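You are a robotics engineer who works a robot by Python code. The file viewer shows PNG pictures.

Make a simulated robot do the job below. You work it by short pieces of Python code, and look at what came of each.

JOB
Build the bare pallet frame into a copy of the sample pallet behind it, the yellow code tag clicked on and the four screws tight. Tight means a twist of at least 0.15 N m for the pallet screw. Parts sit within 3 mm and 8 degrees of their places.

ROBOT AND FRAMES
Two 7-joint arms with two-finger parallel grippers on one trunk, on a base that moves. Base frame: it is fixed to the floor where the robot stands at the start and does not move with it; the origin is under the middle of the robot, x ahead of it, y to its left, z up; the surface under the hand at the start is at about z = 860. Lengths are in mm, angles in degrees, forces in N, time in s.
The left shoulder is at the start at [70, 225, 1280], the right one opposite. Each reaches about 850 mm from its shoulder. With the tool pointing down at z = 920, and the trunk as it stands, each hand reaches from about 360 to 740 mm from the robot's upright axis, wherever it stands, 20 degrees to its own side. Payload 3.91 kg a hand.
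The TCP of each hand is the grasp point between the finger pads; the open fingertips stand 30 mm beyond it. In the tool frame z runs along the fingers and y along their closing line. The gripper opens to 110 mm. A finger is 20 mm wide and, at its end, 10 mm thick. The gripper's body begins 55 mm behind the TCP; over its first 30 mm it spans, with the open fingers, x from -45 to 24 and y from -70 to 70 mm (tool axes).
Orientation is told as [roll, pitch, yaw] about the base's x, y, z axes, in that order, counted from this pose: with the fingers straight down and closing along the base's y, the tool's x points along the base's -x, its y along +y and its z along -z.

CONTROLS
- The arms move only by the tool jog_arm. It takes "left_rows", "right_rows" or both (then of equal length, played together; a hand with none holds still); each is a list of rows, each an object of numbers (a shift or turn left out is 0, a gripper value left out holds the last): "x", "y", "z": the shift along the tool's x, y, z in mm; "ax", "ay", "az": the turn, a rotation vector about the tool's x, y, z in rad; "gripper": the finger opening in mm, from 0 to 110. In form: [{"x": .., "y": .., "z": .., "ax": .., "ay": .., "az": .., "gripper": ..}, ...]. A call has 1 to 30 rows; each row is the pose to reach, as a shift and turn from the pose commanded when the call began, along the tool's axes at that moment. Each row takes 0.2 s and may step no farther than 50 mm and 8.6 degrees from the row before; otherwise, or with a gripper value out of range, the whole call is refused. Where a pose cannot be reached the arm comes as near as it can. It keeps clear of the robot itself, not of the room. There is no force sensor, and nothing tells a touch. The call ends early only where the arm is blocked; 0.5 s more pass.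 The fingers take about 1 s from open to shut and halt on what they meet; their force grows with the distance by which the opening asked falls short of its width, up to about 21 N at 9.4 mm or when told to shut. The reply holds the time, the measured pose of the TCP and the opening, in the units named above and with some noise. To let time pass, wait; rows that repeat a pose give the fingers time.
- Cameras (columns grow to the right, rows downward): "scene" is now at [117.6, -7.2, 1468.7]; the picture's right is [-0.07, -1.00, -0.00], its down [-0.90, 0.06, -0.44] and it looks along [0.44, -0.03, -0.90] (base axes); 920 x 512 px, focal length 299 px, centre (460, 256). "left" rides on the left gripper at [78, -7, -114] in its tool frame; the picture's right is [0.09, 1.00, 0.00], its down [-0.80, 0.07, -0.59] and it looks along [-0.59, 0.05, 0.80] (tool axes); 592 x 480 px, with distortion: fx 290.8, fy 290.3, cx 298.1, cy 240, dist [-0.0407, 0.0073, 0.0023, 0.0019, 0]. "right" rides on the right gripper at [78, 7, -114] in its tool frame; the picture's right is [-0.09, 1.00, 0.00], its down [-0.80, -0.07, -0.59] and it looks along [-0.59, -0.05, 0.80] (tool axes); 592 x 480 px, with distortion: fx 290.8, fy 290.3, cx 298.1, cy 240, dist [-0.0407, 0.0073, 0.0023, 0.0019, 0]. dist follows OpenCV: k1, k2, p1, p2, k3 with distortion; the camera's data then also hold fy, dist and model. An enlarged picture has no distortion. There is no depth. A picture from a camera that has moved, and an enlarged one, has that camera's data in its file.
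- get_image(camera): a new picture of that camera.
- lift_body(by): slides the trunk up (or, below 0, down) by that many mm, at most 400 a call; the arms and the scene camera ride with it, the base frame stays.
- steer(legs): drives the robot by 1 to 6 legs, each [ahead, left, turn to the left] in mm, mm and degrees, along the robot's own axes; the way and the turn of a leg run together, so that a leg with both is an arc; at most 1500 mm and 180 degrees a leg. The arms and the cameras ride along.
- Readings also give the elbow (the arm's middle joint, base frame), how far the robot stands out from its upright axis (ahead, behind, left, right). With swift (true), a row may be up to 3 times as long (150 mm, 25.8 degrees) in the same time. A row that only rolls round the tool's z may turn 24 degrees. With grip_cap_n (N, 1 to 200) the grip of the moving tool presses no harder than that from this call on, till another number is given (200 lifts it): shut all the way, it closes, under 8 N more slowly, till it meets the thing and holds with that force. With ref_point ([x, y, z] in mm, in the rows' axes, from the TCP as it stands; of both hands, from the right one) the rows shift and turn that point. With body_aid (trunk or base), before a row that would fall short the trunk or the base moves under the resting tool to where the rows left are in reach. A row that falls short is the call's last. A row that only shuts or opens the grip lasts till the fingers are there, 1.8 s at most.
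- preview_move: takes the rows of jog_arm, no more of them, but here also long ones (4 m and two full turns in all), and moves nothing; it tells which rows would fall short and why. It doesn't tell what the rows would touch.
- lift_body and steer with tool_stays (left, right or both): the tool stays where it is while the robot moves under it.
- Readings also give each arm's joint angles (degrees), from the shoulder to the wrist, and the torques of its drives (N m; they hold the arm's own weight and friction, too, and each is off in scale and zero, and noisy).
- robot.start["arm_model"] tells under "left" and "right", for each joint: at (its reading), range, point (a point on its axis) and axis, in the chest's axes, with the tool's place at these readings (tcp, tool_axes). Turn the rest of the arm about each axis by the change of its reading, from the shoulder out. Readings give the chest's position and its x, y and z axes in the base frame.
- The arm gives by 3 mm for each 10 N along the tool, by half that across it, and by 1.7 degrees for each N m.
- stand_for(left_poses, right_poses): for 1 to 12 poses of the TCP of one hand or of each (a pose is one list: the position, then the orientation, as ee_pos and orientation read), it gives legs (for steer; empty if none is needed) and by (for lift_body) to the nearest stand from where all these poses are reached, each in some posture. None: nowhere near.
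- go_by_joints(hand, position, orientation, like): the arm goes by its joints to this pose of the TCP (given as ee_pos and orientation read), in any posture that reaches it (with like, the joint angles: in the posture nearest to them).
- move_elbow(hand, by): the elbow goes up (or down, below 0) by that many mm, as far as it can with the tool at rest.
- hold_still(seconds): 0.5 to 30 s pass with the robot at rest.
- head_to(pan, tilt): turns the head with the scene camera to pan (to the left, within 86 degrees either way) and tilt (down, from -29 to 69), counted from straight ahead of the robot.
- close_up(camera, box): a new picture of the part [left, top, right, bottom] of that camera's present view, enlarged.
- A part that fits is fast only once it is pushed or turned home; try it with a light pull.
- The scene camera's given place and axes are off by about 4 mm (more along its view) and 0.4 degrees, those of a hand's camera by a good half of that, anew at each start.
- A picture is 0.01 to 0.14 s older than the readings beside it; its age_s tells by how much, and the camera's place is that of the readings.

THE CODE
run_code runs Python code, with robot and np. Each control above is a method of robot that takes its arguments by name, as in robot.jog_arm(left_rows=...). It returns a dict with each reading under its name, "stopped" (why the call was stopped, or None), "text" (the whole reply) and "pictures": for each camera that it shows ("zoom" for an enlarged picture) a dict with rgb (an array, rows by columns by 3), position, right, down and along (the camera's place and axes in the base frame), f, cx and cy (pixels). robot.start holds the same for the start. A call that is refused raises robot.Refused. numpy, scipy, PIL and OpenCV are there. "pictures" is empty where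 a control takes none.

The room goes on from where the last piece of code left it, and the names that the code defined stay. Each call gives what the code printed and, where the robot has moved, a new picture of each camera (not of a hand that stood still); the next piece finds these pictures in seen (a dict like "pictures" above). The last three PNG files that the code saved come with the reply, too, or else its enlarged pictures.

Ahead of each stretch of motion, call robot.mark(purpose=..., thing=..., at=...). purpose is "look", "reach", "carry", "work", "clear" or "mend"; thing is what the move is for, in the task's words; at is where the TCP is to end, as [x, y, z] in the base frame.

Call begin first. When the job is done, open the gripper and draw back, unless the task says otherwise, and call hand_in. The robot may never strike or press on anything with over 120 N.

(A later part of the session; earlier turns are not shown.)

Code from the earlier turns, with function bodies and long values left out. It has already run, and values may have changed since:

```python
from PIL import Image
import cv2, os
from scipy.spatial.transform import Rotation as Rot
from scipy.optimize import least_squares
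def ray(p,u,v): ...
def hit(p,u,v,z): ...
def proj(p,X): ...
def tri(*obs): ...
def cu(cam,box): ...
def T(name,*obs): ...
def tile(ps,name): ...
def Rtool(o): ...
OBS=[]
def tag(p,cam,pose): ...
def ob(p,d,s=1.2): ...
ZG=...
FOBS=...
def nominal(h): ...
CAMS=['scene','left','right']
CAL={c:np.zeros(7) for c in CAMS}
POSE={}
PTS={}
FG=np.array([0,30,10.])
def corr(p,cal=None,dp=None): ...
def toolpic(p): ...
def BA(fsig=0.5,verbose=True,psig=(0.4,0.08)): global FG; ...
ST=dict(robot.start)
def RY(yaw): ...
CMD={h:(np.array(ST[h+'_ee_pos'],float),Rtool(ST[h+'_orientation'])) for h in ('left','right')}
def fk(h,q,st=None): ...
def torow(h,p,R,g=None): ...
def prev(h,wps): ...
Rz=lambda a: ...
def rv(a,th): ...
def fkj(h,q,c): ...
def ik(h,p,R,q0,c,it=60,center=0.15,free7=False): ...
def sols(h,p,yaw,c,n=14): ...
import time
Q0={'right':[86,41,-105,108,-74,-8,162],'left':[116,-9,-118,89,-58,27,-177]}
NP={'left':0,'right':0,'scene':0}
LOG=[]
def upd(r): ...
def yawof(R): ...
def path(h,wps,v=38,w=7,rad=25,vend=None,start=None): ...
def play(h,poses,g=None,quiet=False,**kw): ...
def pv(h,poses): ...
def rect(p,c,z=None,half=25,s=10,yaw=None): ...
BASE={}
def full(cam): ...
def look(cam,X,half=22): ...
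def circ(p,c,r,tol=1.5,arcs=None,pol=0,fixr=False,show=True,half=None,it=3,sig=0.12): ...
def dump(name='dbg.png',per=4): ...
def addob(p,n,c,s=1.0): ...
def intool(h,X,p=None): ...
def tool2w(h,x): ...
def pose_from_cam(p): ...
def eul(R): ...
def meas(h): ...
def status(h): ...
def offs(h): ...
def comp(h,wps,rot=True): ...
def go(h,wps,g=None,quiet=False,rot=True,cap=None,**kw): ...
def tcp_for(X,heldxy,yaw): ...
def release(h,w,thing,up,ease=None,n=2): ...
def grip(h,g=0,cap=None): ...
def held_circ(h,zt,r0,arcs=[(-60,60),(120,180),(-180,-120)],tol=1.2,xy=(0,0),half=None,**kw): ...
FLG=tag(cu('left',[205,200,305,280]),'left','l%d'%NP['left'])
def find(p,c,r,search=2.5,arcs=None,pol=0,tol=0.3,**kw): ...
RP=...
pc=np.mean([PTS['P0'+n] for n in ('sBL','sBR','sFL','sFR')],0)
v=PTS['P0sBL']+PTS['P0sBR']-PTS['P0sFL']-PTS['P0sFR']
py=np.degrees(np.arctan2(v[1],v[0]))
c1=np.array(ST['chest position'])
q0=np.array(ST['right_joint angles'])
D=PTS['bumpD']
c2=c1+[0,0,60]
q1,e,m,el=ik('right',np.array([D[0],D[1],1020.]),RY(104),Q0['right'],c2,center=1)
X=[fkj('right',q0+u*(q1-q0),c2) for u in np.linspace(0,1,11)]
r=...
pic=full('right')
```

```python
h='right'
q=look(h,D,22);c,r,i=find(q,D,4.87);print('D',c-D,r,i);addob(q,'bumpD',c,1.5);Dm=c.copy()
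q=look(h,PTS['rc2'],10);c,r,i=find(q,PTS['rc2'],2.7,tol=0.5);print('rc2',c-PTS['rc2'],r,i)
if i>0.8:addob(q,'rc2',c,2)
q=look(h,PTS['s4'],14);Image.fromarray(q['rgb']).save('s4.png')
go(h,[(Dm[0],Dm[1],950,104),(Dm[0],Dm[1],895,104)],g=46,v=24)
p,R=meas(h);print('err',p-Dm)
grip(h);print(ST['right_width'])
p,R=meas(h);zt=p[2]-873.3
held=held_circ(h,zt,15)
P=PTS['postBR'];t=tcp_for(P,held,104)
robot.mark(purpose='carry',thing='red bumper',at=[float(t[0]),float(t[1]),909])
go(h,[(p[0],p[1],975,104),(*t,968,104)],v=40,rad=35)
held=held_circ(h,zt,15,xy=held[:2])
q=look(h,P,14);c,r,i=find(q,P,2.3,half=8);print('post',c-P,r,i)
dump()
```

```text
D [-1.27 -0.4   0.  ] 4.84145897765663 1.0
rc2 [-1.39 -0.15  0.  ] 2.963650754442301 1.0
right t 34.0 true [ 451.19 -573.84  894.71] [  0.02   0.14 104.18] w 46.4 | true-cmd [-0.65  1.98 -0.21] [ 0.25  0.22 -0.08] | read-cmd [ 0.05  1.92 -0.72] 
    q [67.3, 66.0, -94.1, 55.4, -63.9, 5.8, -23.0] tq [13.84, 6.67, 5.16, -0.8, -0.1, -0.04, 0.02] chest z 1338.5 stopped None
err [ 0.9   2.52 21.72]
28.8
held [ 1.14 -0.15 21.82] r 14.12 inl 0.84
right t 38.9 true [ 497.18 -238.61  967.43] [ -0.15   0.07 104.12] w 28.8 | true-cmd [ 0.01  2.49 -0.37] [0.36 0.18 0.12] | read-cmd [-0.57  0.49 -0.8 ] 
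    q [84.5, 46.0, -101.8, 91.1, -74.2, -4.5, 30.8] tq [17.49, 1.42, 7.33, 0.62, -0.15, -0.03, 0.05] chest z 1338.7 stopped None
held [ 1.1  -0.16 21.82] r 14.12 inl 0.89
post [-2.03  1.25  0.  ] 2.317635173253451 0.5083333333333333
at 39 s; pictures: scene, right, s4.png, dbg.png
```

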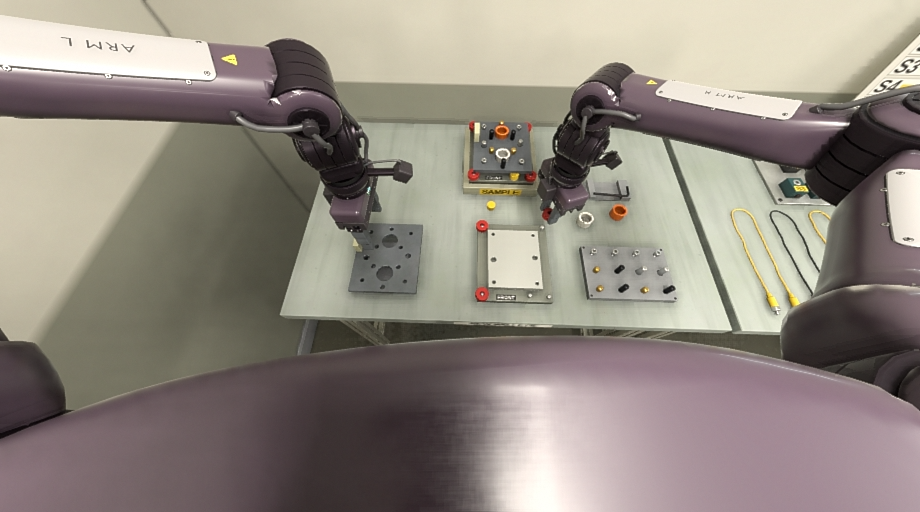

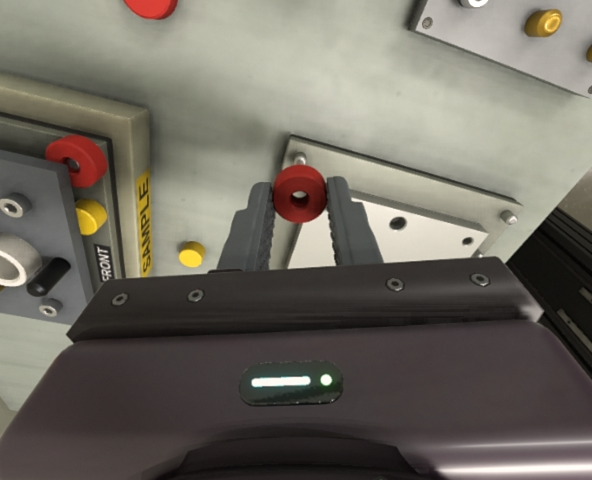

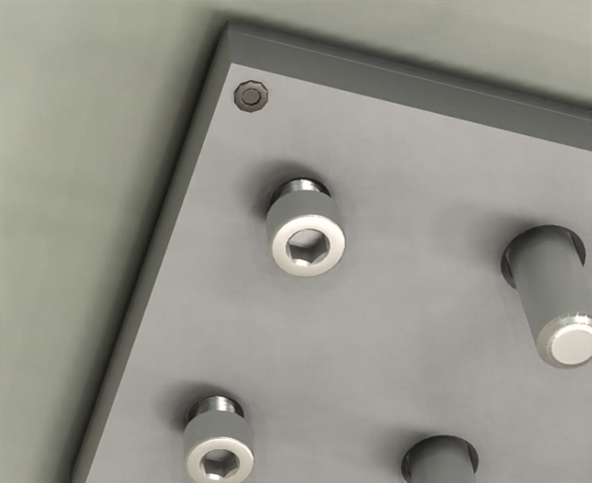

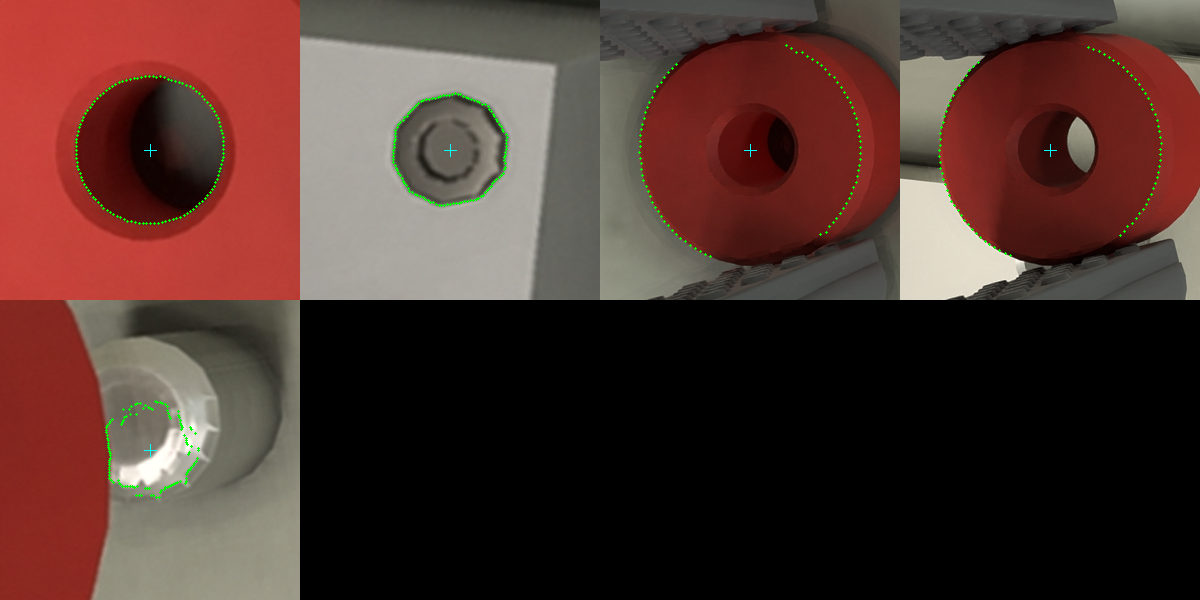

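```python
def held_find(h,zt,r0,xy=(0,0),search=3,half=None,**kw):
    X=tool2w(h,[xy[0],xy[1],zt]);p=look(h,X,half or r0+10);c,r,i=find(p,X,r0,search=search,**kw);x=intool(h,c);print('held',x,'r %.2f inl %.2f'%(r,i));return x
def marks(h,d,add=True,search=3,**kw):
    out={}
    for n,r0 in d.items():
        q=look(h,PTS[n],r0+9);c,r,i=find(q,PTS[n],r0,search=search,**kw);print(n,(c-PTS[n])[:2],'r %.2f inl %.2f'%(r,i))
        if i>0.8:
            out[n]=c
            if add:addob(q,n,c,1.5)
    return out
held=held_find(h,zt,4.87,xy=(2,0));held_find(h,zt,14.95,xy=held[:2],search=0.5,arcs=[(-60,60),(120,180),(-180,-120)])
M=marks(h,dict(fMR=6.2,fFR=4.04,rc1=2.96,tag=10.9))
dump()
BA(psig=(1.5,0.12))
for k,v in POSE.items():
    n=int(k[1:])
    if k[0]=='s':continue
    hh={'l':'left','r':'right'}[k[0]];l=LOG[n-1] if n else robot.start
    p=[o[0] for o in OBS if o[0]['pose']==k][0];t,R=pose_from_cam(p)
    dp=v[:3]+np.cross(np.radians(v[3:]),t-p['position'])
    print(k,'true-cam',dp,'read-cam',np.array(l[hh+'_ee_pos'])-t,'rot',v[3:],np.degrees(Rot.from_matrix(Rtool(l[hh+'_orientation'])@R.T).as_rotvec()))
```

```text
held [ 1.96 -0.06 21.82] r 4.89 inl 0.98
held [ 2.06 -0.07 21.82] r 14.94 inl 0.91
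fMR [0.03 1.57] r 6.25 inl 1.00
fFR [-0.36  1.75] r 4.03 inl 1.00
rc1 [-0.65  1.73] r 2.96 inl 0.99
tag [1.15 2.11] r 10.96 inl 0.86
cost 42.354194291087516 523 FG [ 0.97 30.16  9.74]
scene [ 2.52 -0.93  5.7  -0.03  0.19  0.36  0.27]
left [ 1.44  1.23  5.78 -0.07  0.03 -0.03  0.16]
right [-1.34  2.12  0.24 -0.19  0.07 -0.15 -0.18]
  big s0 white [2.11 3.33]
l0 true-cam [-0.34  0.53  0.35] read-cam [-0.22 -0.67 -1.03] rot [ 0.03 -0.02  0.01] [-0.    0.01  0.02]
r0 true-cam [-0.53  0.04 -0.09] read-cam [-0.81 -0.48 -0.8 ] rot [-0.   -0.03 -0.02] [0.04 0.01 0.13]
l1 true-cam [ 0.32  0.69 -0.24] read-cam [ 0.12 -0.03 -0.88] rot [ 0.   -0.01 -0.03] [-0.14  0.04 -0.08]
l3 true-cam [-0.24  0.65 -0.69] read-cam [ 0.11 -1.39 -2.03] rot [ 0.   -0.    0.01] [-0.17  0.18  0.08]
l5 true-cam [ 0.19  0.27 -0.35] read-cam [ 1.69 -1.77 -0.29] rot [ 0.01  0.03 -0.02] [-0.11  0.14 -0.14]
l11 true-cam [-0.75 -0.06  0.21] read-cam [ 0.19 -1.02 -0.48] rot [-0.    0.    0.01] [ 0.02  0.04 -0.05]
l15 true-cam [ 0.67 -0.91  1.6 ] read-cam [ 0.38 -2.    0.04] rot [-0.   -0.02 -0.01] [-0.17 -0.09 -0.19]
r17 true-cam [0.82 0.51 0.18] read-cam [ 1.18  0.39 -0.68] rot [ 0.02 -0.02 -0.01] [-0.25  0.01  0.07]
r20 true-cam [-0.34 -1.22 -0.79] read-cam [-0.58 -1.99 -0.43] rot [-0.04  0.03  0.06] [-0.17  0.12  0.08]
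at 39 s; pictures: dbg.png
```

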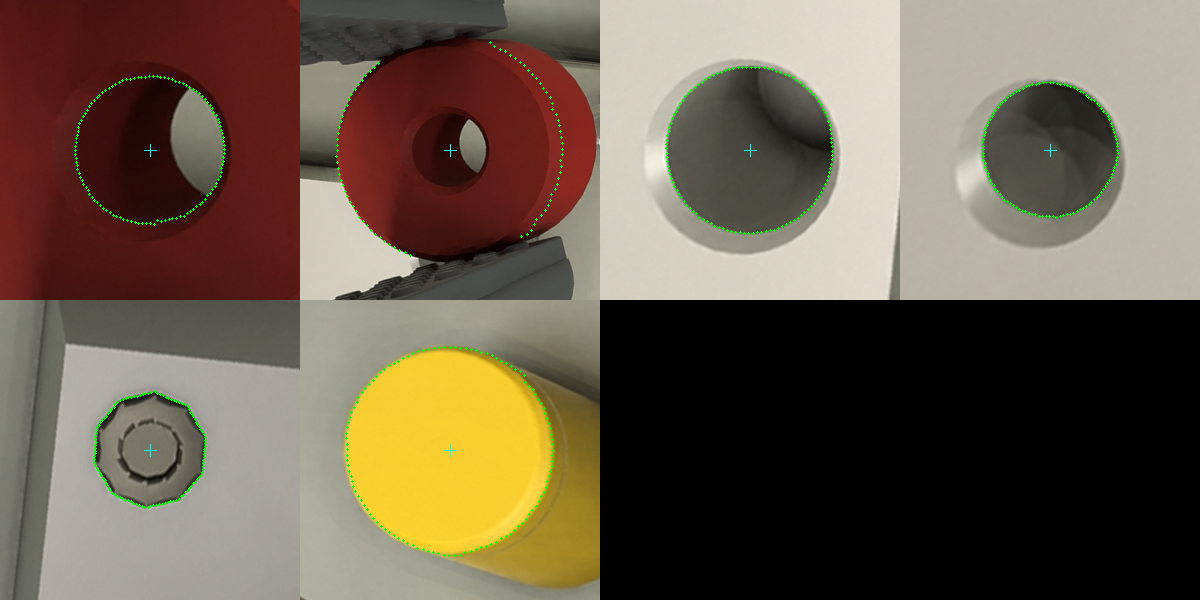

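```python
FM=dict(fBL=(62,48),fBR=(62,-48),fFL=(-62,48),fFR=(-62,-48),fML=(-6,48),fMR=(2,-48))
PM=dict(sBL=(62,48),sBR=(62,-48),sFL=(-62,48),sFR=(-62,-48),dL=(-6,48),dR=(2,-48),bc=(73,0),fc=(-77,0),pBL=(23.5,28.58),pBR=(23.5,-28.58),pFL=(-27.5,28.58),pFR=(-27.5,-28.58),bushB=(40,0),bushF=(-44,0))
RF=dict(fBL=4.04,fBR=4.04,fFL=4.04,fFR=4.04,fML=6.22,fMR=6.22)
RIG=[FM,{'P0'+k:v for k,v in PM.items()}]
def procr(Mxy,X):
    m=Mxy-Mxy.mean(0);x=X-X.mean(0);a=np.arctan2((m[:,0]*x[:,1]-m[:,1]*x[:,0]).sum(),(m*x).sum());R=np.array([[np.cos(a),-np.sin(a)],[np.sin(a),np.cos(a)]])
    return X.mean(0)-R@Mxy.mean(0),np.degrees(a),x-m@R.T
def BA(fsig=0.5,verbose=True,psig=(1.0,0.12)):
    global FG
    names=sorted({o[1] for o in OBS});poses=sorted({o[0]['pose'] for o in OBS})
    for n in names:
        if n not in PTS:
            os_=[(corr(o[0]),o[2],o[3]) for o in OBS if o[1]==n]
            PTS[n]=tri(*os_)[0] if len({o[0]['pose'] for o in os_})>1 else hit(*os_[0],885)
    x0=np.concatenate([CAL[c] for c in CAMS]+[FG]+[POSE.get(k,np.zeros(6)) for k in poses]+[PTS[n] for n in names])
    ip={k:24+6*i for i,k in enumerate(poses)};b=24+6*len(poses);ix={n:b+3*i for i,n in enumerate(names)}
    G={}
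    for p,n,u,v,s in OBS:
        xn=(u-p['cx'])/p['f'];yn=(v-p['cy'])/p.get('fy',p['f'])
        if p.get('dist') is not None:
            d=ray(p,u,v)[1];xn=d@p['right']/(d@p['along']);yn=d@p['down']/(d@p['along'])
        G.setdefault(p['pose'],[p,[]])[1].append((ix[n],xn,yn,s/p['f']))
    for k in G:
        p=G[k][0];M=np.stack([p['right'],p['down'],p['along']],1);U,_,V=np.linalg.svd(M);a=np.array(G[k][1]);G[k]=(p['cam'],np.array(p['position'],float),U@V,a[:,0].astype(int)[:,None]+np.arange(3),a[:,1:3],a[:,3:4])
    rvv=lambda w:cv2.Rodrigues(np.radians(w))[0]
    NM={c:nominal(c) for c in ('left','right')}
    def res(x):
        r=[];cal={c:x[7*i:7*i+7] for i,c in enumerate(CAMS)};fg=x[21:24];CR={c:rvv(cal[c][3:6]) for c in CAMS}
        for k,(c,pos,M,I,xy,s) in G.items():
            dp=x[ip[k]:ip[k]+6];Y=(x[I]-(pos+M@cal[c][:3]+dp[:3]))@(rvv(dp[3:])@M@CR[c]);r.append(((Y[:,:2]/Y[:,2:]*(1+cal[c][6]/100)-xy)/s).ravel())
        for p,s,nf,u,v,w in FOBS:
            c=p['cam'];t,M=NM[c];Y=(np.array([nf*fg[2],s*(w/2+fg[0]),fg[1]])-(t+M@cal[c][:3]))@(M@CR[c]);r.append((Y[:2]/Y[2]*(1+cal[c][6]/100)*p['f']+[p['cx']-u,p['cy']-v])/2.)
        r.append((fg-[0,30,10])/[1,0.7,0.7])
        for c in CAMS:
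            k=1 if c=='scene' else 0.6
            r.append(cal[c]/np.array([3*k,3*k,7*k,0.35*k,0.35*k,0.35*k,fsig]))
        for k in poses:r.append(x[ip[k]:ip[k]+6]/np.repeat(psig,3))
        for g in ZG:
            z=np.array([x[ix[n]+2] for n in g if n in ix]);
            if len(z):r.append((z-z.mean())/0.15)
        for m in RIG:
            ns=[n for n in m if n in ix]
            if len(ns)>1:r.append(procr(np.array([m[n] for n in ns],float),np.array([x[ix[n]:ix[n]+2] for n in ns]))[2].ravel()/0.05)
        r.append((x[b+2::3]-885)/60)
        return np.concatenate(r)
    s=least_squares(res,x0,loss='soft_l1',f_scale=2.,x_scale='jac',max_nfev=25);x=s.x
    for i,c in enumerate(CAMS):CAL[c]=x[7*i:7*i+7]
    FG=x[21:24]
    for k in poses:POSE[k]=x[ip[k]:ip[k]+6]
    for n in names:PTS[n]=x[ix[n]:ix[n]+3]
    if verbose:
        print('cost %.1f'%s.cost,len(s.fun),'FG',FG)
        for c in CAMS:print(c,CAL[c])
        for o in OBS:
            e=proj(corr(o[0]),PTS[o[1]])-o[2:4]
            if np.linalg.norm(e)>3*o[4]:print('  big',o[0]['pose'],o[1],e)
def meas(h):
    if h not in BASE or BASE[h]['pose']!=h[0]+str(NP[h]):full(h)
    p=BASE[h];t,R=pose_from_cam(p);dp=POSE.get(p['pose'])
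    if dp is not None:
        Q=Rot.from_rotvec(np.radians(dp[3:])).as_matrix();t=p['position']+dp[:3]+Q@(t-p['position']);R=Q@R
    return t,R
def visible(h,X,r,w=None):
    """is the level disc at X in the picture and not behind the gripper or what it holds?"""
    meas(h);q=corr(BASE[h]);t,R=meas(h);w=ST[h+'_width'] if w is None else w
    for a in np.arange(0,360,45):
        Y=np.array(X)+r*np.array([np.cos(np.radians(a)),np.sin(np.radians(a)),0])
        if (Y-q['position'])@q['along']<30:return False
        u,v=proj(q,Y)
        if not(8<u<584 and 8<v<(258+(u-80)*0.057 if h=='left' else 274-(u-100)*0.05)):return False
        o=R.T@(q['position']-t);y=R.T@(Y-t)
        for z in np.arange(-55,min(31,y[2]),2.):
            s=o+(y-o)*(z-o[2])/(y[2]-o[2])
            if abs(s[0])<11 and w/2-0.5<abs(s[1])<w/2+(12 if z>14 else 19):return False
    return True
def localize(h,d,search=2.5,show=False,minin=0.8):
    """correct this pose by known level circles {name: radius}"""
    meas(h);key=BASE[h]['pose'];got=[]
    for n,r0 in d.items():
        if not visible(h,PTS[n],r0+0.8):continue
        q=look(h,PTS[n],r0+9);c,r,i=find(q,PTS[n],r0,search=search,show=show)
        if i>minin and abs(r-r0)<0.1+0.012*r0:got.append((q,n,*map(float,proj(corr(q),c)),1.5))
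    if not got:print('no landmark');return []
    f=lambda x:np.concatenate([(proj(corr(o[0],None,x),PTS[o[1]])-o[2:4])/o[4] for o in got]+[x/np.repeat((1.0,0.12),3)])
    s=least_squares(f,POSE.get(key,np.zeros(6)),loss='soft_l1',f_scale=2.);POSE[key]=s.x
    print('localize',key,[o[1] for o in got],s.x,'max res %.1f px'%(np.abs(s.fun[:-6]).max()*1.5));OBS.extend(got);return got
OBS[:]=[o for o in OBS if not(o[1] in('white','orange') and o[0]['pose']=='s0')]
t0=time.time();BA();print(time.time()-t0)
def framepose():
    c,a,_=procr(np.array(list(FM.values()),float),np.array([PTS[n][:2] for n in FM]));return np.r_[c,PTS['fBL'][2]],a
FC,FY=framepose();print(FC,FY)
for n in ('postBL','postBR','postFL','postFR','postT'):print(n,Rz(FY).T@(PTS[n]-FC))
P=PTS['postBR'];q=look(h,P,14);c,r,i=circ(q,P,2.3,tol=0.5,half=8,arcs=[(60,180),(-180,-60)]);print('post',c-P,r,i)
held=held_find(h,zt,4.87,xy=(2,0));dump()
```

```text
cost 41.9 559 FG [ 1.11 30.18  9.77]
scene [ 1.94 -0.37  6.13  0.05  0.29  0.36  0.33]
left [ 1.64  1.36  5.39 -0.04 -0.04 -0.03  0.16]
right [-1.35  2.23 -0.   -0.17  0.07 -0.14 -0.24]
2.090550184249878
[ 416.27 -156.61  890.86] -6.149958366016152
postBL [89.1  74.72 -5.23]
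postBR [ 89.31 -74.14  -5.24]
postFL [-89.18  74.69  -5.21]
postFR [-89.06 -73.91  -5.23]
postT [-87.66 -32.06  -5.23]
post [-0.14  1.02  0.  ] 2.610407430960953 0.6419753086419753
held [ 1.98 -0.08 21.82] r 4.91 inl 1.00
at 39 s; pictures: dbg.png
```

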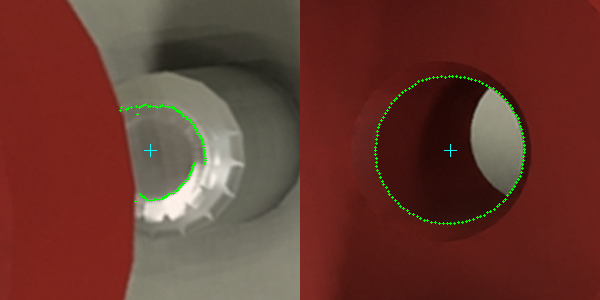

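```python
Pm=P+[-0.2,0.4,0]
t=tcp_for(Pm,held,104);zs=874.7+zt+13.4
go(h,[(*t,945,104),(*t,zs+15.5,104)],v=18,rad=15)
localize(h,dict(RF,rc1=2.96,tag=10.92))
p,R=meas(h);print('err',(p+R@[held[0],held[1],zt+13.4])-Pm)
go(h,[(*t,zs+9,104),(*t,zs-4.5,104)],v=6,rad=3)
localize(h,dict(RF,rc1=2.96,tag=10.92))
x=held_find(h,zt,4.87,xy=held[:2],half=22);print(tool2w(h,x))
dump()
```

```text
right t 40.2 true [ 495.37 -237.34  925.83] [ -0.01   0.05 104.14] w 28.8 | true-cmd [-1.19  1.65 -0.58] [0.24 0.21 0.32] | read-cmd [ 0.44  0.3  -1.21] 
    q [80.0, 44.1, -103.2, 87.4, -69.5, -6.7, 28.8] tq [17.15, 1.46, 6.81, 0.82, 0.0, -0.05, 0.01] chest z 1338.7 stopped None
no landmark
err [-0.98  0.23  4.99]
right t 41.6 true [ 494.8  -237.83  911.26] [ -0.1    0.11 103.68] w 28.7 | true-cmd [-2.75  1.42  5.26] [ 0.15  0.08 -0.  ] | read-cmd [-1.85  1.05  3.3 ] 
    q [78.2, 42.9, -103.5, 85.0, -67.7, -7.1, 28.1] tq [14.07, 1.42, 4.8, -0.06, -0.04, -0.17, -0.04] chest z 1336.8 stopped None
no landmark
held [ 1.77 -0.11 21.82] r 4.91 inl 0.93
[ 495.38 -239.56  889.44]
at 42 s; pictures: scene, right, dbg.png
```

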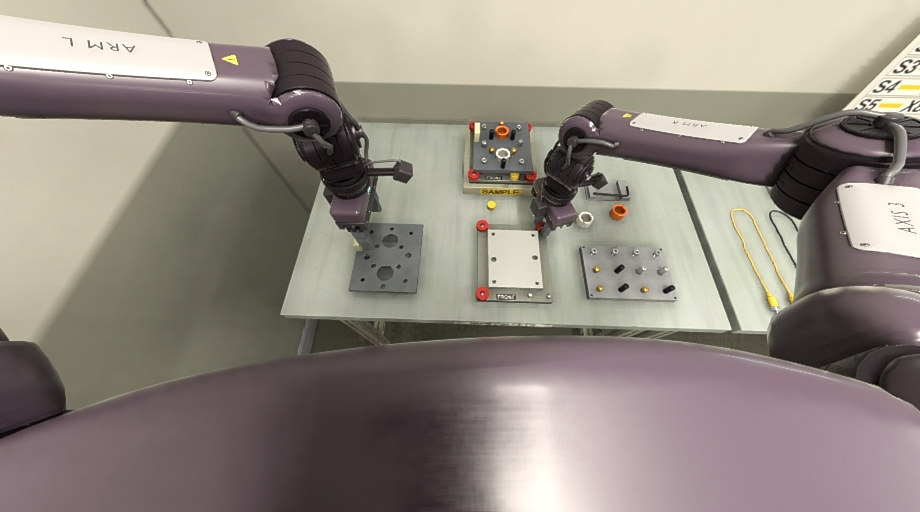

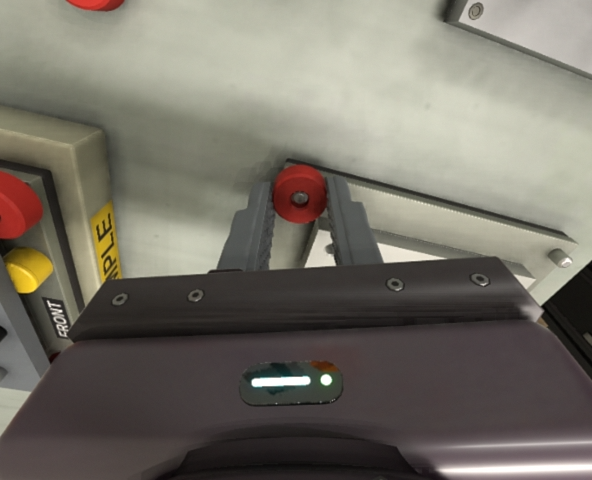

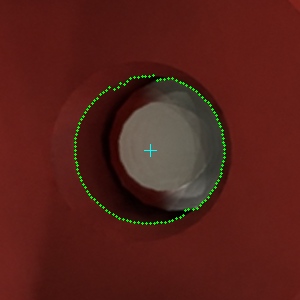

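```python
ST1=tag(cu('right',[0,170,130,300]),'right','r%d'%NP['right']);Image.fromarray(ST1['rgb']).save('stag.png')
release(h,46,'red bumper',35,ease=4)
p,R=meas(h);tg=PTS['tag']
robot.mark(purpose='reach',thing='yellow code tag',at=[float(tg[0]),float(tg[1]),895])
t=tcp_for(tg,(3,0),174)
ps=path(h,comp(h,[(p[0],p[1],950,104),(*t,950,174)]),v=30,w=8,rad=20)
play(h,ps,g={4:38})
localize(h,RF)
q=look(h,tg,18);c,r,i=find(q,tg,10.92);print('tag',c-tg,r,i);Image.fromarray(q['rgb']).save('tag.png');tgm=c
dump()
```

```text
right t 46.2 true [ 578.28 -126.38  950.7 ] [  0.18   0.21 174.22] w 37.6 | true-cmd [-1.45 -0.62  1.5 ] [-0.05  0.11  0.12] | read-cmd [-0.13  0.95  0.6 ] 
    q [87.1, 16.5, -112.0, 62.4, -68.0, 7.3, -36.3] tq [21.3, 0.76, 6.0, -0.97, -0.05, -0.04, 0.04] chest z 1340.2 stopped None
no landmark
tag [-0.85 -1.71  0.  ] 10.971099110346087 0.8916666666666667
at 46 s; pictures: scene, right, stag.png, tag.png, dbg.png
```

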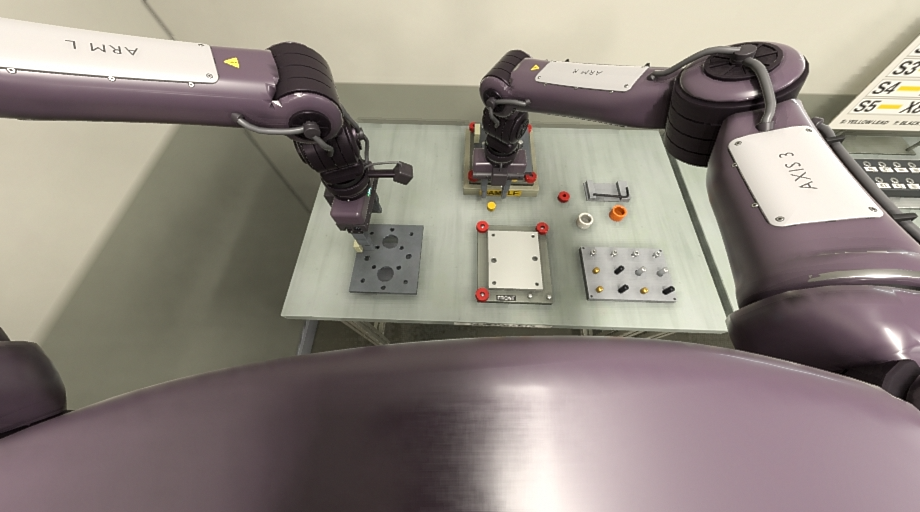

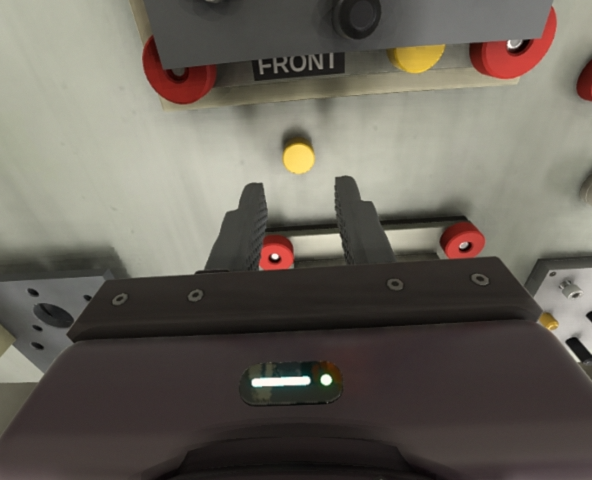

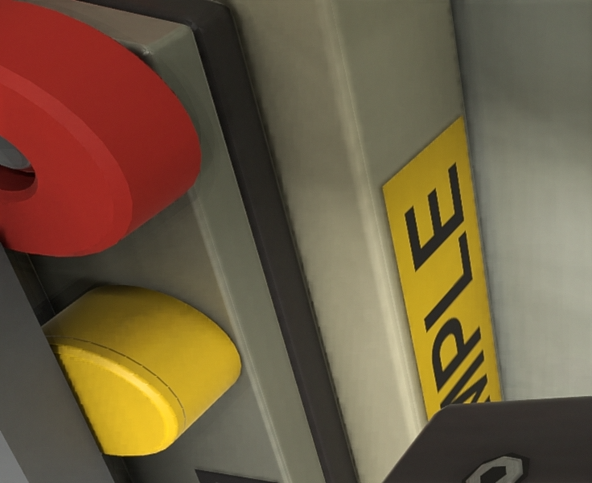

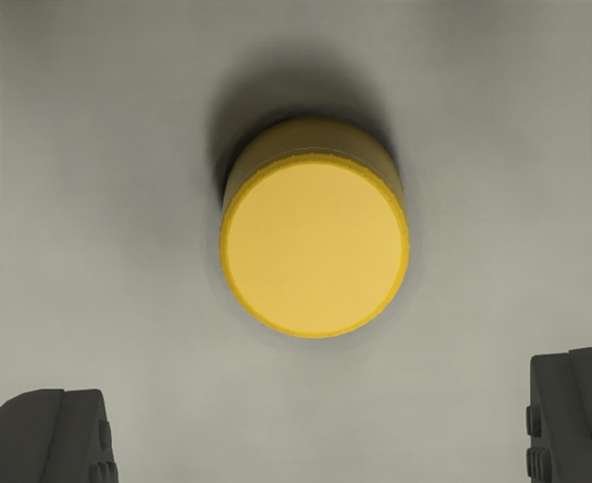

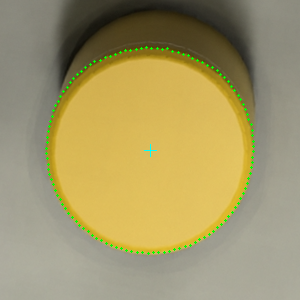

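```python
addob(q,'tag',c,1.5)
def posetable():
    A_=[]
    for k,v in POSE.items():
        n=int(k[1:])
        if k[0]=='s':continue
        hh={'l':'left','r':'right'}[k[0]];l=LOG[n-1] if n else robot.start
        ps_=[o[0] for o in OBS if o[0]['pose']==k]
        if not ps_:continue
        p=ps_[0];t,R=pose_from_cam(p)
        dp=v[:3]+np.cross(np.radians(v[3:]),t-p['position']);f=fk(hh,l[hh+'_joint angles'],l)[0]
        print(k,len(ps_),'true-cam',dp,'read-cam',np.array(l[hh+'_ee_pos'])-t,'fk-cam',f-t)
for n in ('left','right'):
    print(n)
    for i,l in enumerate(LOG):print(i+1,l[n+'_ee_pos'],np.round(fk(n,l[n+'_joint angles'],l)[0]-l[n+'_ee_pos'],1),l['chest position'],l['chest axes'][2][:2]) if i%3==0 else None
# the left hand stands still over the plate: another set of landmarks
h='left';localize('left',{'P0'+k:v for k,v in RP.items()});h='right'
BA(psig=(2.5,0.15));posetable()
```

```text
left
1 [609.9, 30.0, 939.4] [-3.6  1.6  3. ] [4.6, -2.3, 1279.6] [0.0041, -0.002]
4 [511.0, -91.6, 969.4] [-3.6  2.4  2.2] [5.6, -3.9, 1281.0] [0.0041, -0.0025]
7 [511.9, -93.5, 910.5] [-2.8  3.9  1.6] [3.2, -2.3, 1280.2] [0.0028, -0.0022]
10 [521.6, -18.0, 893.4] [-5.4  2.9  2.1] [4.3, -2.8, 1280.0] [0.0041, -0.0022]
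13 [335.5, -75.3, 908.5] [-4.   2.4  2.6] [1.5, -2.5, 1277.8] [0.0021, -0.0017]
16 [442.5, 138.0, 1044.0] [-4.9  1.5  2.4] [4.3, -2.0, 1339.8] [0.0041, -0.0015]
19 [442.1, 137.4, 1045.8] [-2.8  3.3  0.9] [6.3, -1.1, 1338.5] [0.0041, -0.0016]
22 [441.3, 138.1, 1046.5] [-3.4  1.6 -0.2] [4.4, -0.9, 1336.8] [0.003, 0.0001]
right
1 [416.3, -470.7, 1119.4] [-4.8  3.4  4. ] [4.6, -2.3, 1279.6] [0.0041, -0.002]
4 [416.9, -470.7, 1119.3] [-3.7  1.7  3.6] [5.6, -3.9, 1281.0] [0.0041, -0.0025]
7 [414.7, -469.7, 1121.2] [-3.2  2.4  2.1] [3.2, -2.3, 1280.2] [0.0028, -0.0022]
10 [416.4, -470.1, 1120.4] [-5.2  2.1  2.1] [4.3, -2.8, 1280.0] [0.0041, -0.0022]
13 [414.9, -471.1, 1120.3] [-4.5  3.1  3. ] [1.5, -2.5, 1277.8] [0.0021, -0.0017]
16 [416.4, -471.7, 1180.1] [-4.6  3.2  2.5] [4.3, -2.0, 1339.8] [0.0041, -0.0015]
19 [452.2, -574.4, 894.3] [-2.2  3.5  3.4] [6.3, -1.1, 1338.5] [0.0041, -0.0016]
22 [495.7, -238.2, 909.3] [-1.7  0.6  2.2] [4.4, -0.9, 1336.8] [0.003, 0.0001]
localize l24 ['P0sBR', 'P0sFR', 'P0sFL', 'P0dR', 'P0dL', 'P0pBR', 'P0pFR', 'P0pBL', 'P0pFL', 'P0bc', 'P0fc', 'P0bushB', 'P0bushF'] [-0.06  0.93  0.46  0.07 -0.   -0.  ] max res 0.3 px
cost 38.6 599 FG [ 1.05 30.15  9.76]
scene [ 1.68 -0.1   6.11  0.07  0.24  0.33  0.3 ]
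left [ 1.49  1.28  5.48 -0.07  0.01 -0.04  0.2 ]
right [-1.42  2.12  0.11 -0.21  0.09 -0.14 -0.24]
l0 37 true-cam [-0.48  0.38 -0.13] read-cam [-0.22 -0.67 -1.03] fk-cam [-4.37  2.49  0.75]
r0 26 true-cam [-0.3  -0.03 -0.64] read-cam [-0.81 -0.48 -0.8 ] fk-cam [-4.36  2.19  3.14]
l1 6 true-cam [-0.09  0.37 -0.14] read-cam [ 0.12 -0.03 -0.88] fk-cam [-3.45  1.54  2.1 ]
l3 2 true-cam [-0.67  0.32 -0.57] read-cam [ 0.11 -1.39 -2.03] fk-cam [-3.78  1.4   1.42]
l5 4 true-cam [ 0.41 -0.07 -0.09] read-cam [ 1.69 -1.77 -0.29] fk-cam [-2.5   0.63  1.75]
l11 4 true-cam [-0.95 -0.35  0.61] read-cam [ 0.19 -1.02 -0.48] fk-cam [-4.32  1.11  1.81]
l15 12 true-cam [ 0.5  -1.42  1.38] read-cam [ 0.38 -2.    0.04] fk-cam [-2.25 -0.35  1.81]
r17 2 true-cam [0.97 0.91 0.06] read-cam [ 1.18  0.39 -0.68] fk-cam [-0.92  2.72  3.54]
r20 4 true-cam [-0.18 -1.32 -0.75] read-cam [-0.58 -1.99 -0.43] fk-cam [-2.67  0.13  2.72]
l24 13 true-cam [-0.13  0.7   0.79] read-cam [ 0.34  0.36 -0.7 ] fk-cam [-3.02  1.31  0.75]
r24 1 true-cam [ 0.69  1.55 -0.16] read-cam [ 1.32  1.58 -0.9 ] fk-cam [-1.89  2.58  0.88]
at 46 s; pictures: 186_zoom.png, 187_zoom.png, 188_zoom.png
```

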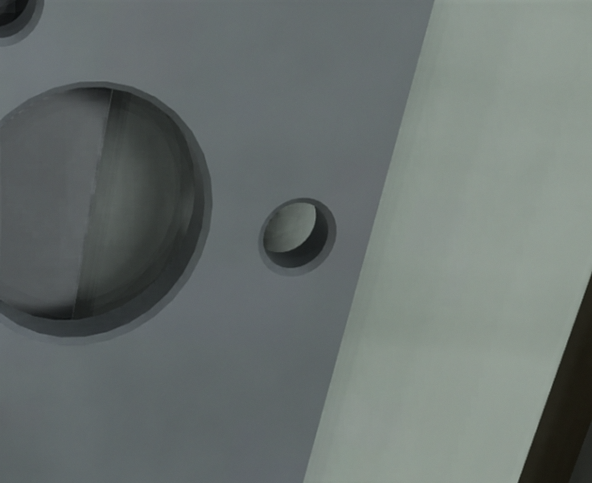

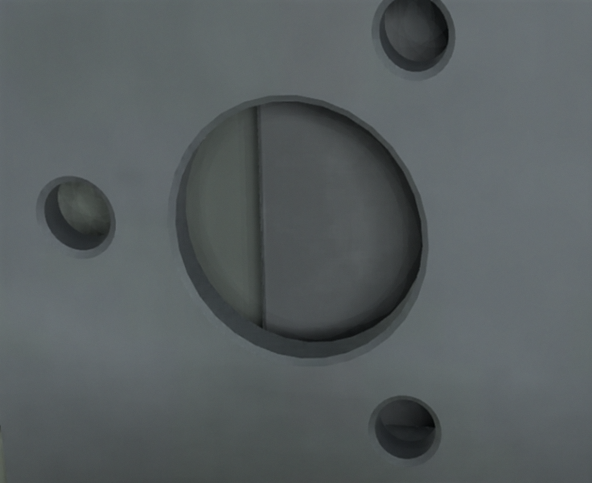

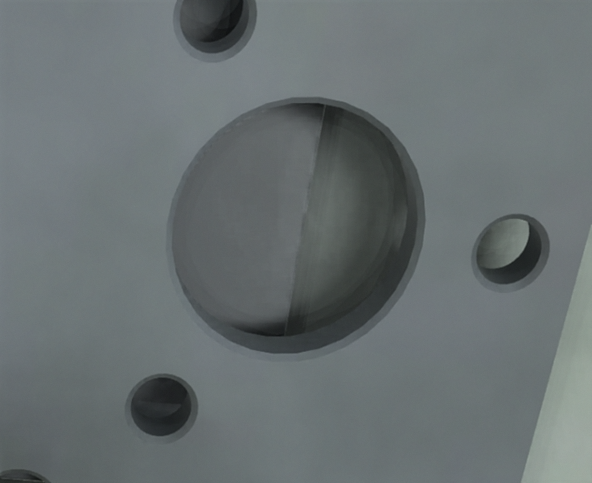

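```python
SHIFT={}
def tag(p,cam,pose):
    p['cam']=cam;p['pose']=pose
    if pose in SHIFT:p['position']=np.array(p['position'],float)+SHIFT[pose]
    return p
def full(cam):
    p=robot.get_image(camera=cam)['pictures'][cam];key=cam[0]+str(NP[cam]);p['cam']=cam
    if cam!='scene' and key not in SHIFT and key not in POSE:
        SHIFT[key]=0.6*(np.array(ST[cam+'_ee_pos'])+[-0.35,0.75,0.8]-pose_from_cam(p)[0])
    BASE[cam]=p;return tag(p,cam,key)
tg=PTS['tag'];t=tcp_for(tg,(3,0),174)
go(h,[(*t,920,174),(*t,894.5,174)],v=18,rad=10)
p,R=meas(h);print('tag in tool',intool(h,tg))
grip(h);print(ST['right_width'])
p,R=meas(h);zt=p[2]-tg[2]
held=held_find(h,zt,10.92,xy=(3,0),arcs=[(-60,60),(120,180),(-180,-120)])
P=PTS['postT'];t=tcp_for(P,held,174)
robot.mark(purpose='carry',thing='yellow code tag',at=[float(t[0]),float(t[1]),909])
go(h,[(p[0],p[1],962,174),(*t,962,174)],v=38,rad=30)
localize(h,RF,show=True)
held=held_find(h,zt,10.92,xy=held[:2],arcs=[(-60,60),(120,180),(-180,-120)])
q=look(h,P,14);Image.fromarray(np.hstack([rect(q,P,half=12,s=20),rect(look(h,PTS['postFR'],14),PTS['postFR'],half=12,s=20)])).save('stud.png')
dump()
```

```text
right t 47.6 true [ 580.02 -124.72  894.28] [  0.18  -0.09 173.67] w 37.6 | true-cmd [-0.58  0.76  1.12] [-0.2   0.21 -0.22] | read-cmd [0.5  0.38 1.04] 
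    q [80.6, 12.4, -114.2, 53.7, -63.1, 7.1, -38.7] tq [20.96, 0.25, 4.9, -0.94, 0.02, -0.01, -0.01] chest z 1340.3 stopped None
tag in tool [ 2.83 -0.23 21.21]
21.4
held [ 1.91 -0.13 21.31] r 11.08 inl 0.85
right t 51.7 true [ 324.5  -180.06  961.29] [ -0.36  -0.03 174.19] w 21.4 | true-cmd [ 0.47 -0.29  0.51] [0.16 0.26 0.01] | read-cmd [ 1.07 -0.93 -0.29] 
    q [87.6, 50.9, -114.1, 127.1, -69.3, -16.8, -10.9] tq [11.52, 0.25, 5.46, 2.02, -0.03, 0.07, 0.01] chest z 1340.7 stopped None
localize r27 ['fFL', 'fFR', 'fML'] [-0.15  0.07  0.09  0.01 -0.01  0.08] max res 0.4 px
held [ 1.86 -0.19 21.3 ] r 11.09 inl 0.89
at 52 s; pictures: scene, right, stud.png, dbg.png
```

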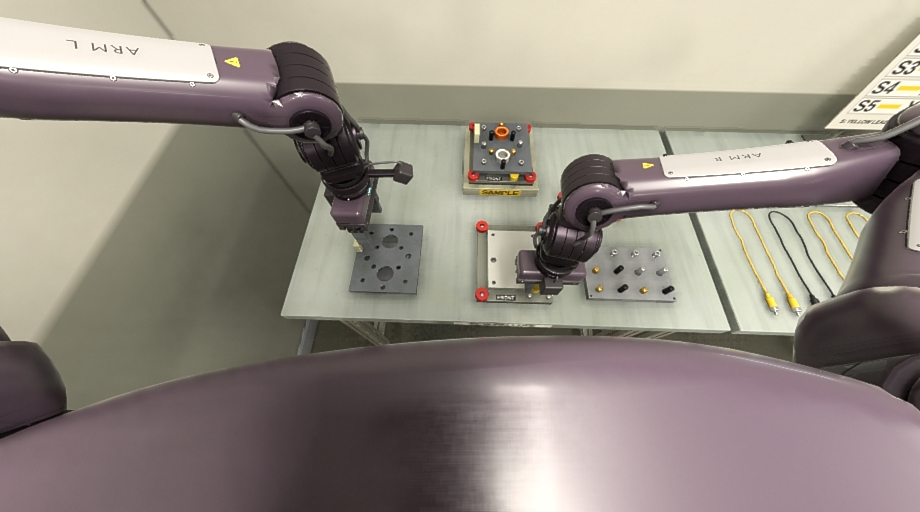

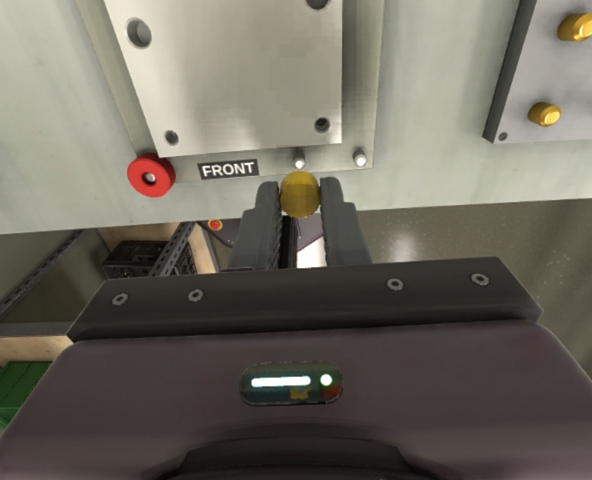

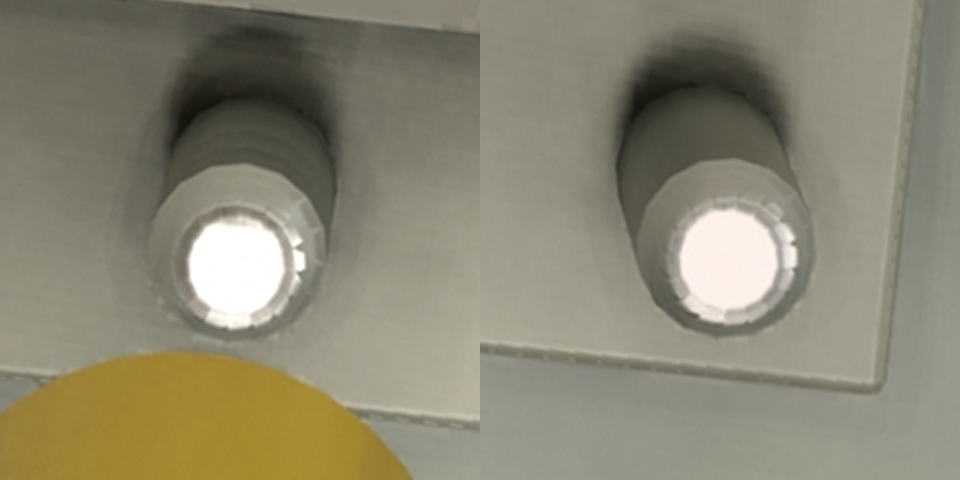

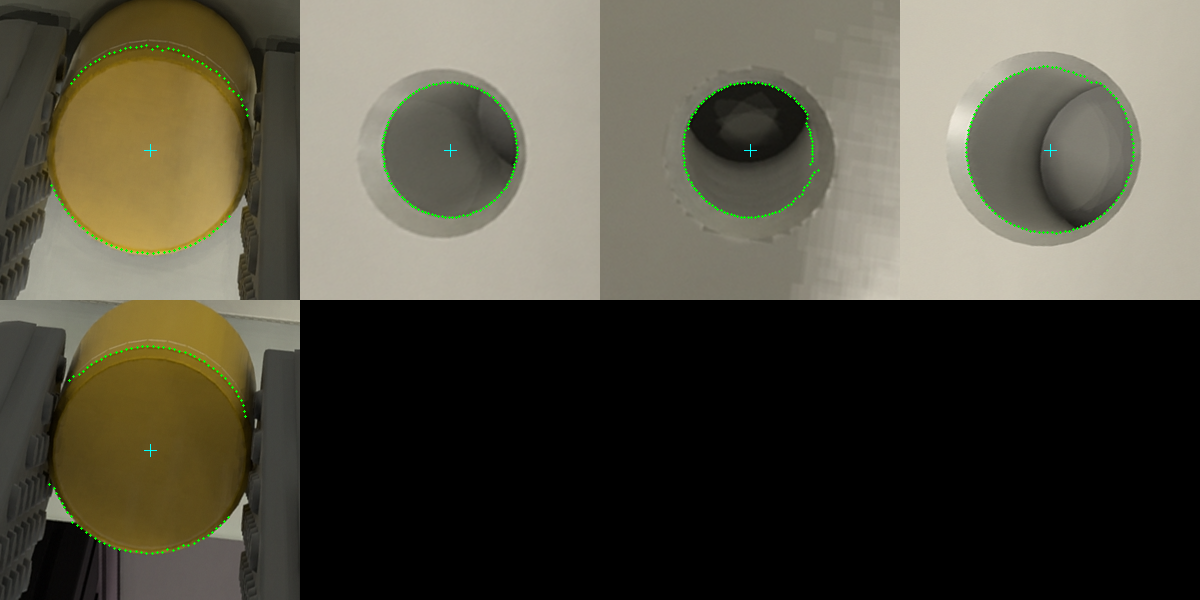

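```python
for n,d in (('postT',[-1.25,0.2,0]),('postFR',[-1.0,-0.35,0])):
    q=look(h,PTS[n],14);c,r,i=circ(q,PTS[n]+d,2.35,tol=0.3,half=8);print(n,c-PTS[n],r,i);addob(q,n,c,1.0)
BA();FC,FY=framepose();print(FC,FY,POSE[BASE[h]['pose']])
for n in ('postBL','postBR','postFL','postFR','postT'):print(n,PTS[n],Rz(FY).T@(PTS[n]-FC))
for zz in (33.5,34.5):held_find(h,zz,10.95,xy=(2.5,0),arcs=[(110,180),(-180,-110)],fixr=True,search=2,half=24)
for zz in (19.5,20.5):held_find(h,zz,10.2,xy=(2.5,0),search=2,half=24)
# stud's foot
for n in ('postT','postFR'):
  for zz in (874.5,):
    q=look(h,PTS[n],16);c,r,i=find(q,[PTS[n][0],PTS[n][1],zz],4.4,arcs=[(110,180),(-180,-110)],fixr=True,search=1.5);print(n,'foot',zz,c-PTS[n],i)
dump()
```

```text
postT [-1.24  0.2   0.  ] 2.4308465522138114 1.0
postFR [-0.97 -0.41  0.  ] 2.487790804953983 1.0
cost 45.7 615 FG [ 1.2  30.18  9.78]
scene [ 2.23 -0.14  5.67  0.08  0.29  0.37  0.37]
left [ 1.68  1.33  5.11 -0.07 -0.05 -0.03  0.16]
right [-1.34  2.33 -0.25 -0.15  0.06 -0.16 -0.24]
[ 416.28 -156.94  891.1 ] -6.17632561291126 [-0.4  -0.02 -0.25  0.02 -0.01  0.05]
postBL [512.81 -92.36 886.25] [89.02 74.59 -4.85]
postBR [ 496.99 -240.25  886.25] [ 89.2  -74.14  -4.85]
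postFL [335.63 -73.2  886.28] [-89.2   74.57  -4.82]
postFR [ 319.24 -221.06  886.32] [-89.58 -74.19  -4.77]
postT [ 324.83 -179.21  886.38] [-88.53 -31.98  -4.71]
held [ 2.5  -0.01 33.5 ] r 10.95 inl 1.00
held [ 2.1  -0.03 34.5 ] r 10.95 inl 1.00
held [ 2.16 -0.08 19.5 ] r 10.36 inl 0.54
held [ 1.61 -0.11 20.5 ] r 10.44 inl 0.56
postT foot 874.5 [ -0.31   0.12 -11.88] 0.6170212765957447
postFR foot 874.5 [ -0.33  -0.17 -11.82] 0.8936170212765957
at 52 s; pictures: dbg.png
```

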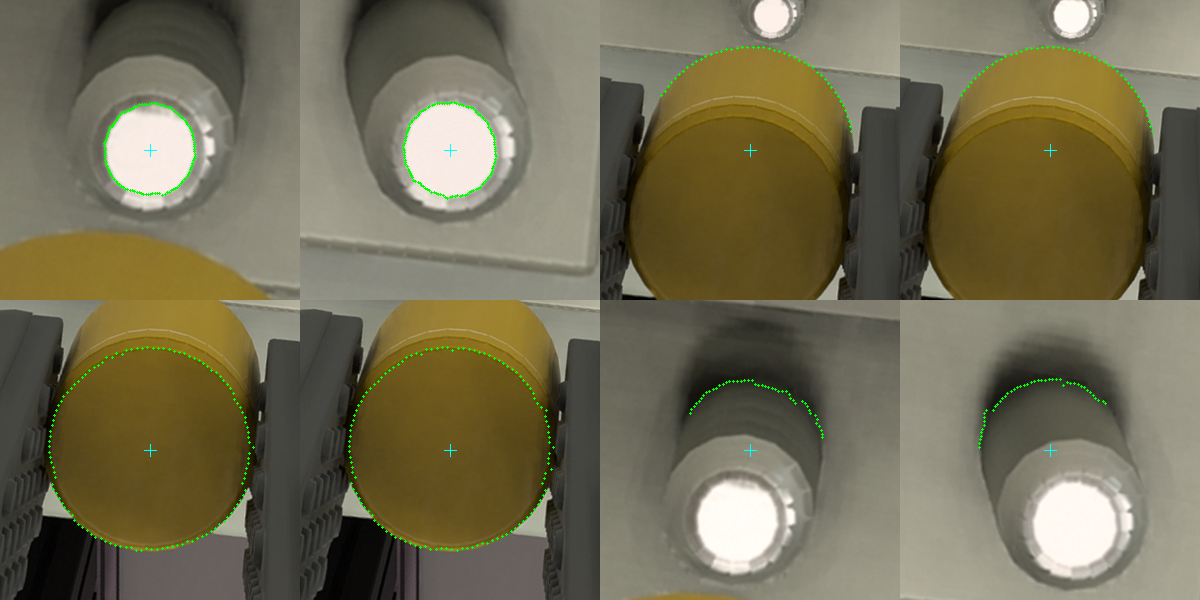

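```python
held=np.array([2.3,-0.05]);Pm=PTS['postT']+[0.05,0,0];t=tcp_for(Pm,held,174);zs=908.7
go(h,[(*t,940,174),(*t,924,174)],v=16,rad=12)
localize(h,RF)
p,R=meas(h);print('err',(p+R@[held[0],held[1],34])-Pm);TQ0=np.array(ST['right_joint torques']);dz0=offs(h)[0][2]
robot.mark(purpose='work',thing='yellow code tag',at=[float(t[0]),float(t[1]),zs])
go(h,[(*t,917,174),(*t,zs-7,174)],v=5,rad=3)
localize(h,RF);status(h)
def force(h,tq0):
    q=ST[h+'_joint angles'];x,R,J,P_=fkj(h,q,np.array(ST['chest position']));Jv=J[:3]*180/np.pi/1000
    d=np.array(ST[h+'_joint torques'])-tq0;return -np.linalg.lstsq(Jv.T,d,rcond=None)[0]
print('force on hand',force(h,TQ0))
held_find(h,19.5,10.3,xy=(2.2,0),search=2,half=24,show=False)
```

```text
right t 53.2 true [ 321.89 -176.4   923.97] [  0.19  -0.07 173.72] w 21.4 | true-cmd [-0.63  2.27  0.22] [-0.01  0.35 -0.22] | read-cmd [ 0.48  1.37 -1.05] 
    q [84.2, 47.9, -117.7, 122.7, -64.4, -20.4, -12.6] tq [12.47, 1.31, 5.37, 2.72, -0.05, 0.04, -0.03] chest z 1339.7 stopped None
localize r28 ['fFL', 'fFR', 'fML'] [ 0.38 -1.21  0.16 -0.03 -0.01  0.01] max res 0.3 px
err [-0.35  1.18  3.72]
right t 54.8 true [ 322.42 -178.48  906.74] [  0.08   0.43 174.29] w 21.5 | true-cmd [-0.4   1.51  5.4 ] [-0.16 -0.08  0.08] | read-cmd [0.08 0.59 4.15] 
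    q [81.9, 47.4, -118.6, 120.4, -61.7, -22.4, -15.5] tq [7.85, 0.79, 2.89, 0.98, 0.73, 0.1, -0.05] chest z 1339.7 stopped None
localize r29 ['fFL', 'fFR'] [-0.11 -0.42  0.31  0.01  0.01  0.05] max res 0.4 px
right t 54.8 true [ 322.28 -178.95  907.06] [  0.07   0.42 174.34] w 21.5 | true-cmd [-0.54  1.04  5.72] [-0.16 -0.08  0.13] | read-cmd [0.08 0.59 4.15] 
    q [81.9, 47.4, -118.6, 120.4, -61.7, -22.4, -15.5] tq [7.85, 0.79, 2.89, 0.98, 0.73, 0.1, -0.05] chest z 1339.7 stopped None
force on hand [-1.16 -3.15 18.98]
held [ 0.71 -0.22 19.49] r 10.48 inl 0.65
at 55 s; pictures: scene, right, 218_zoom.png, 219_zoom.png, 220_zoom.png
```

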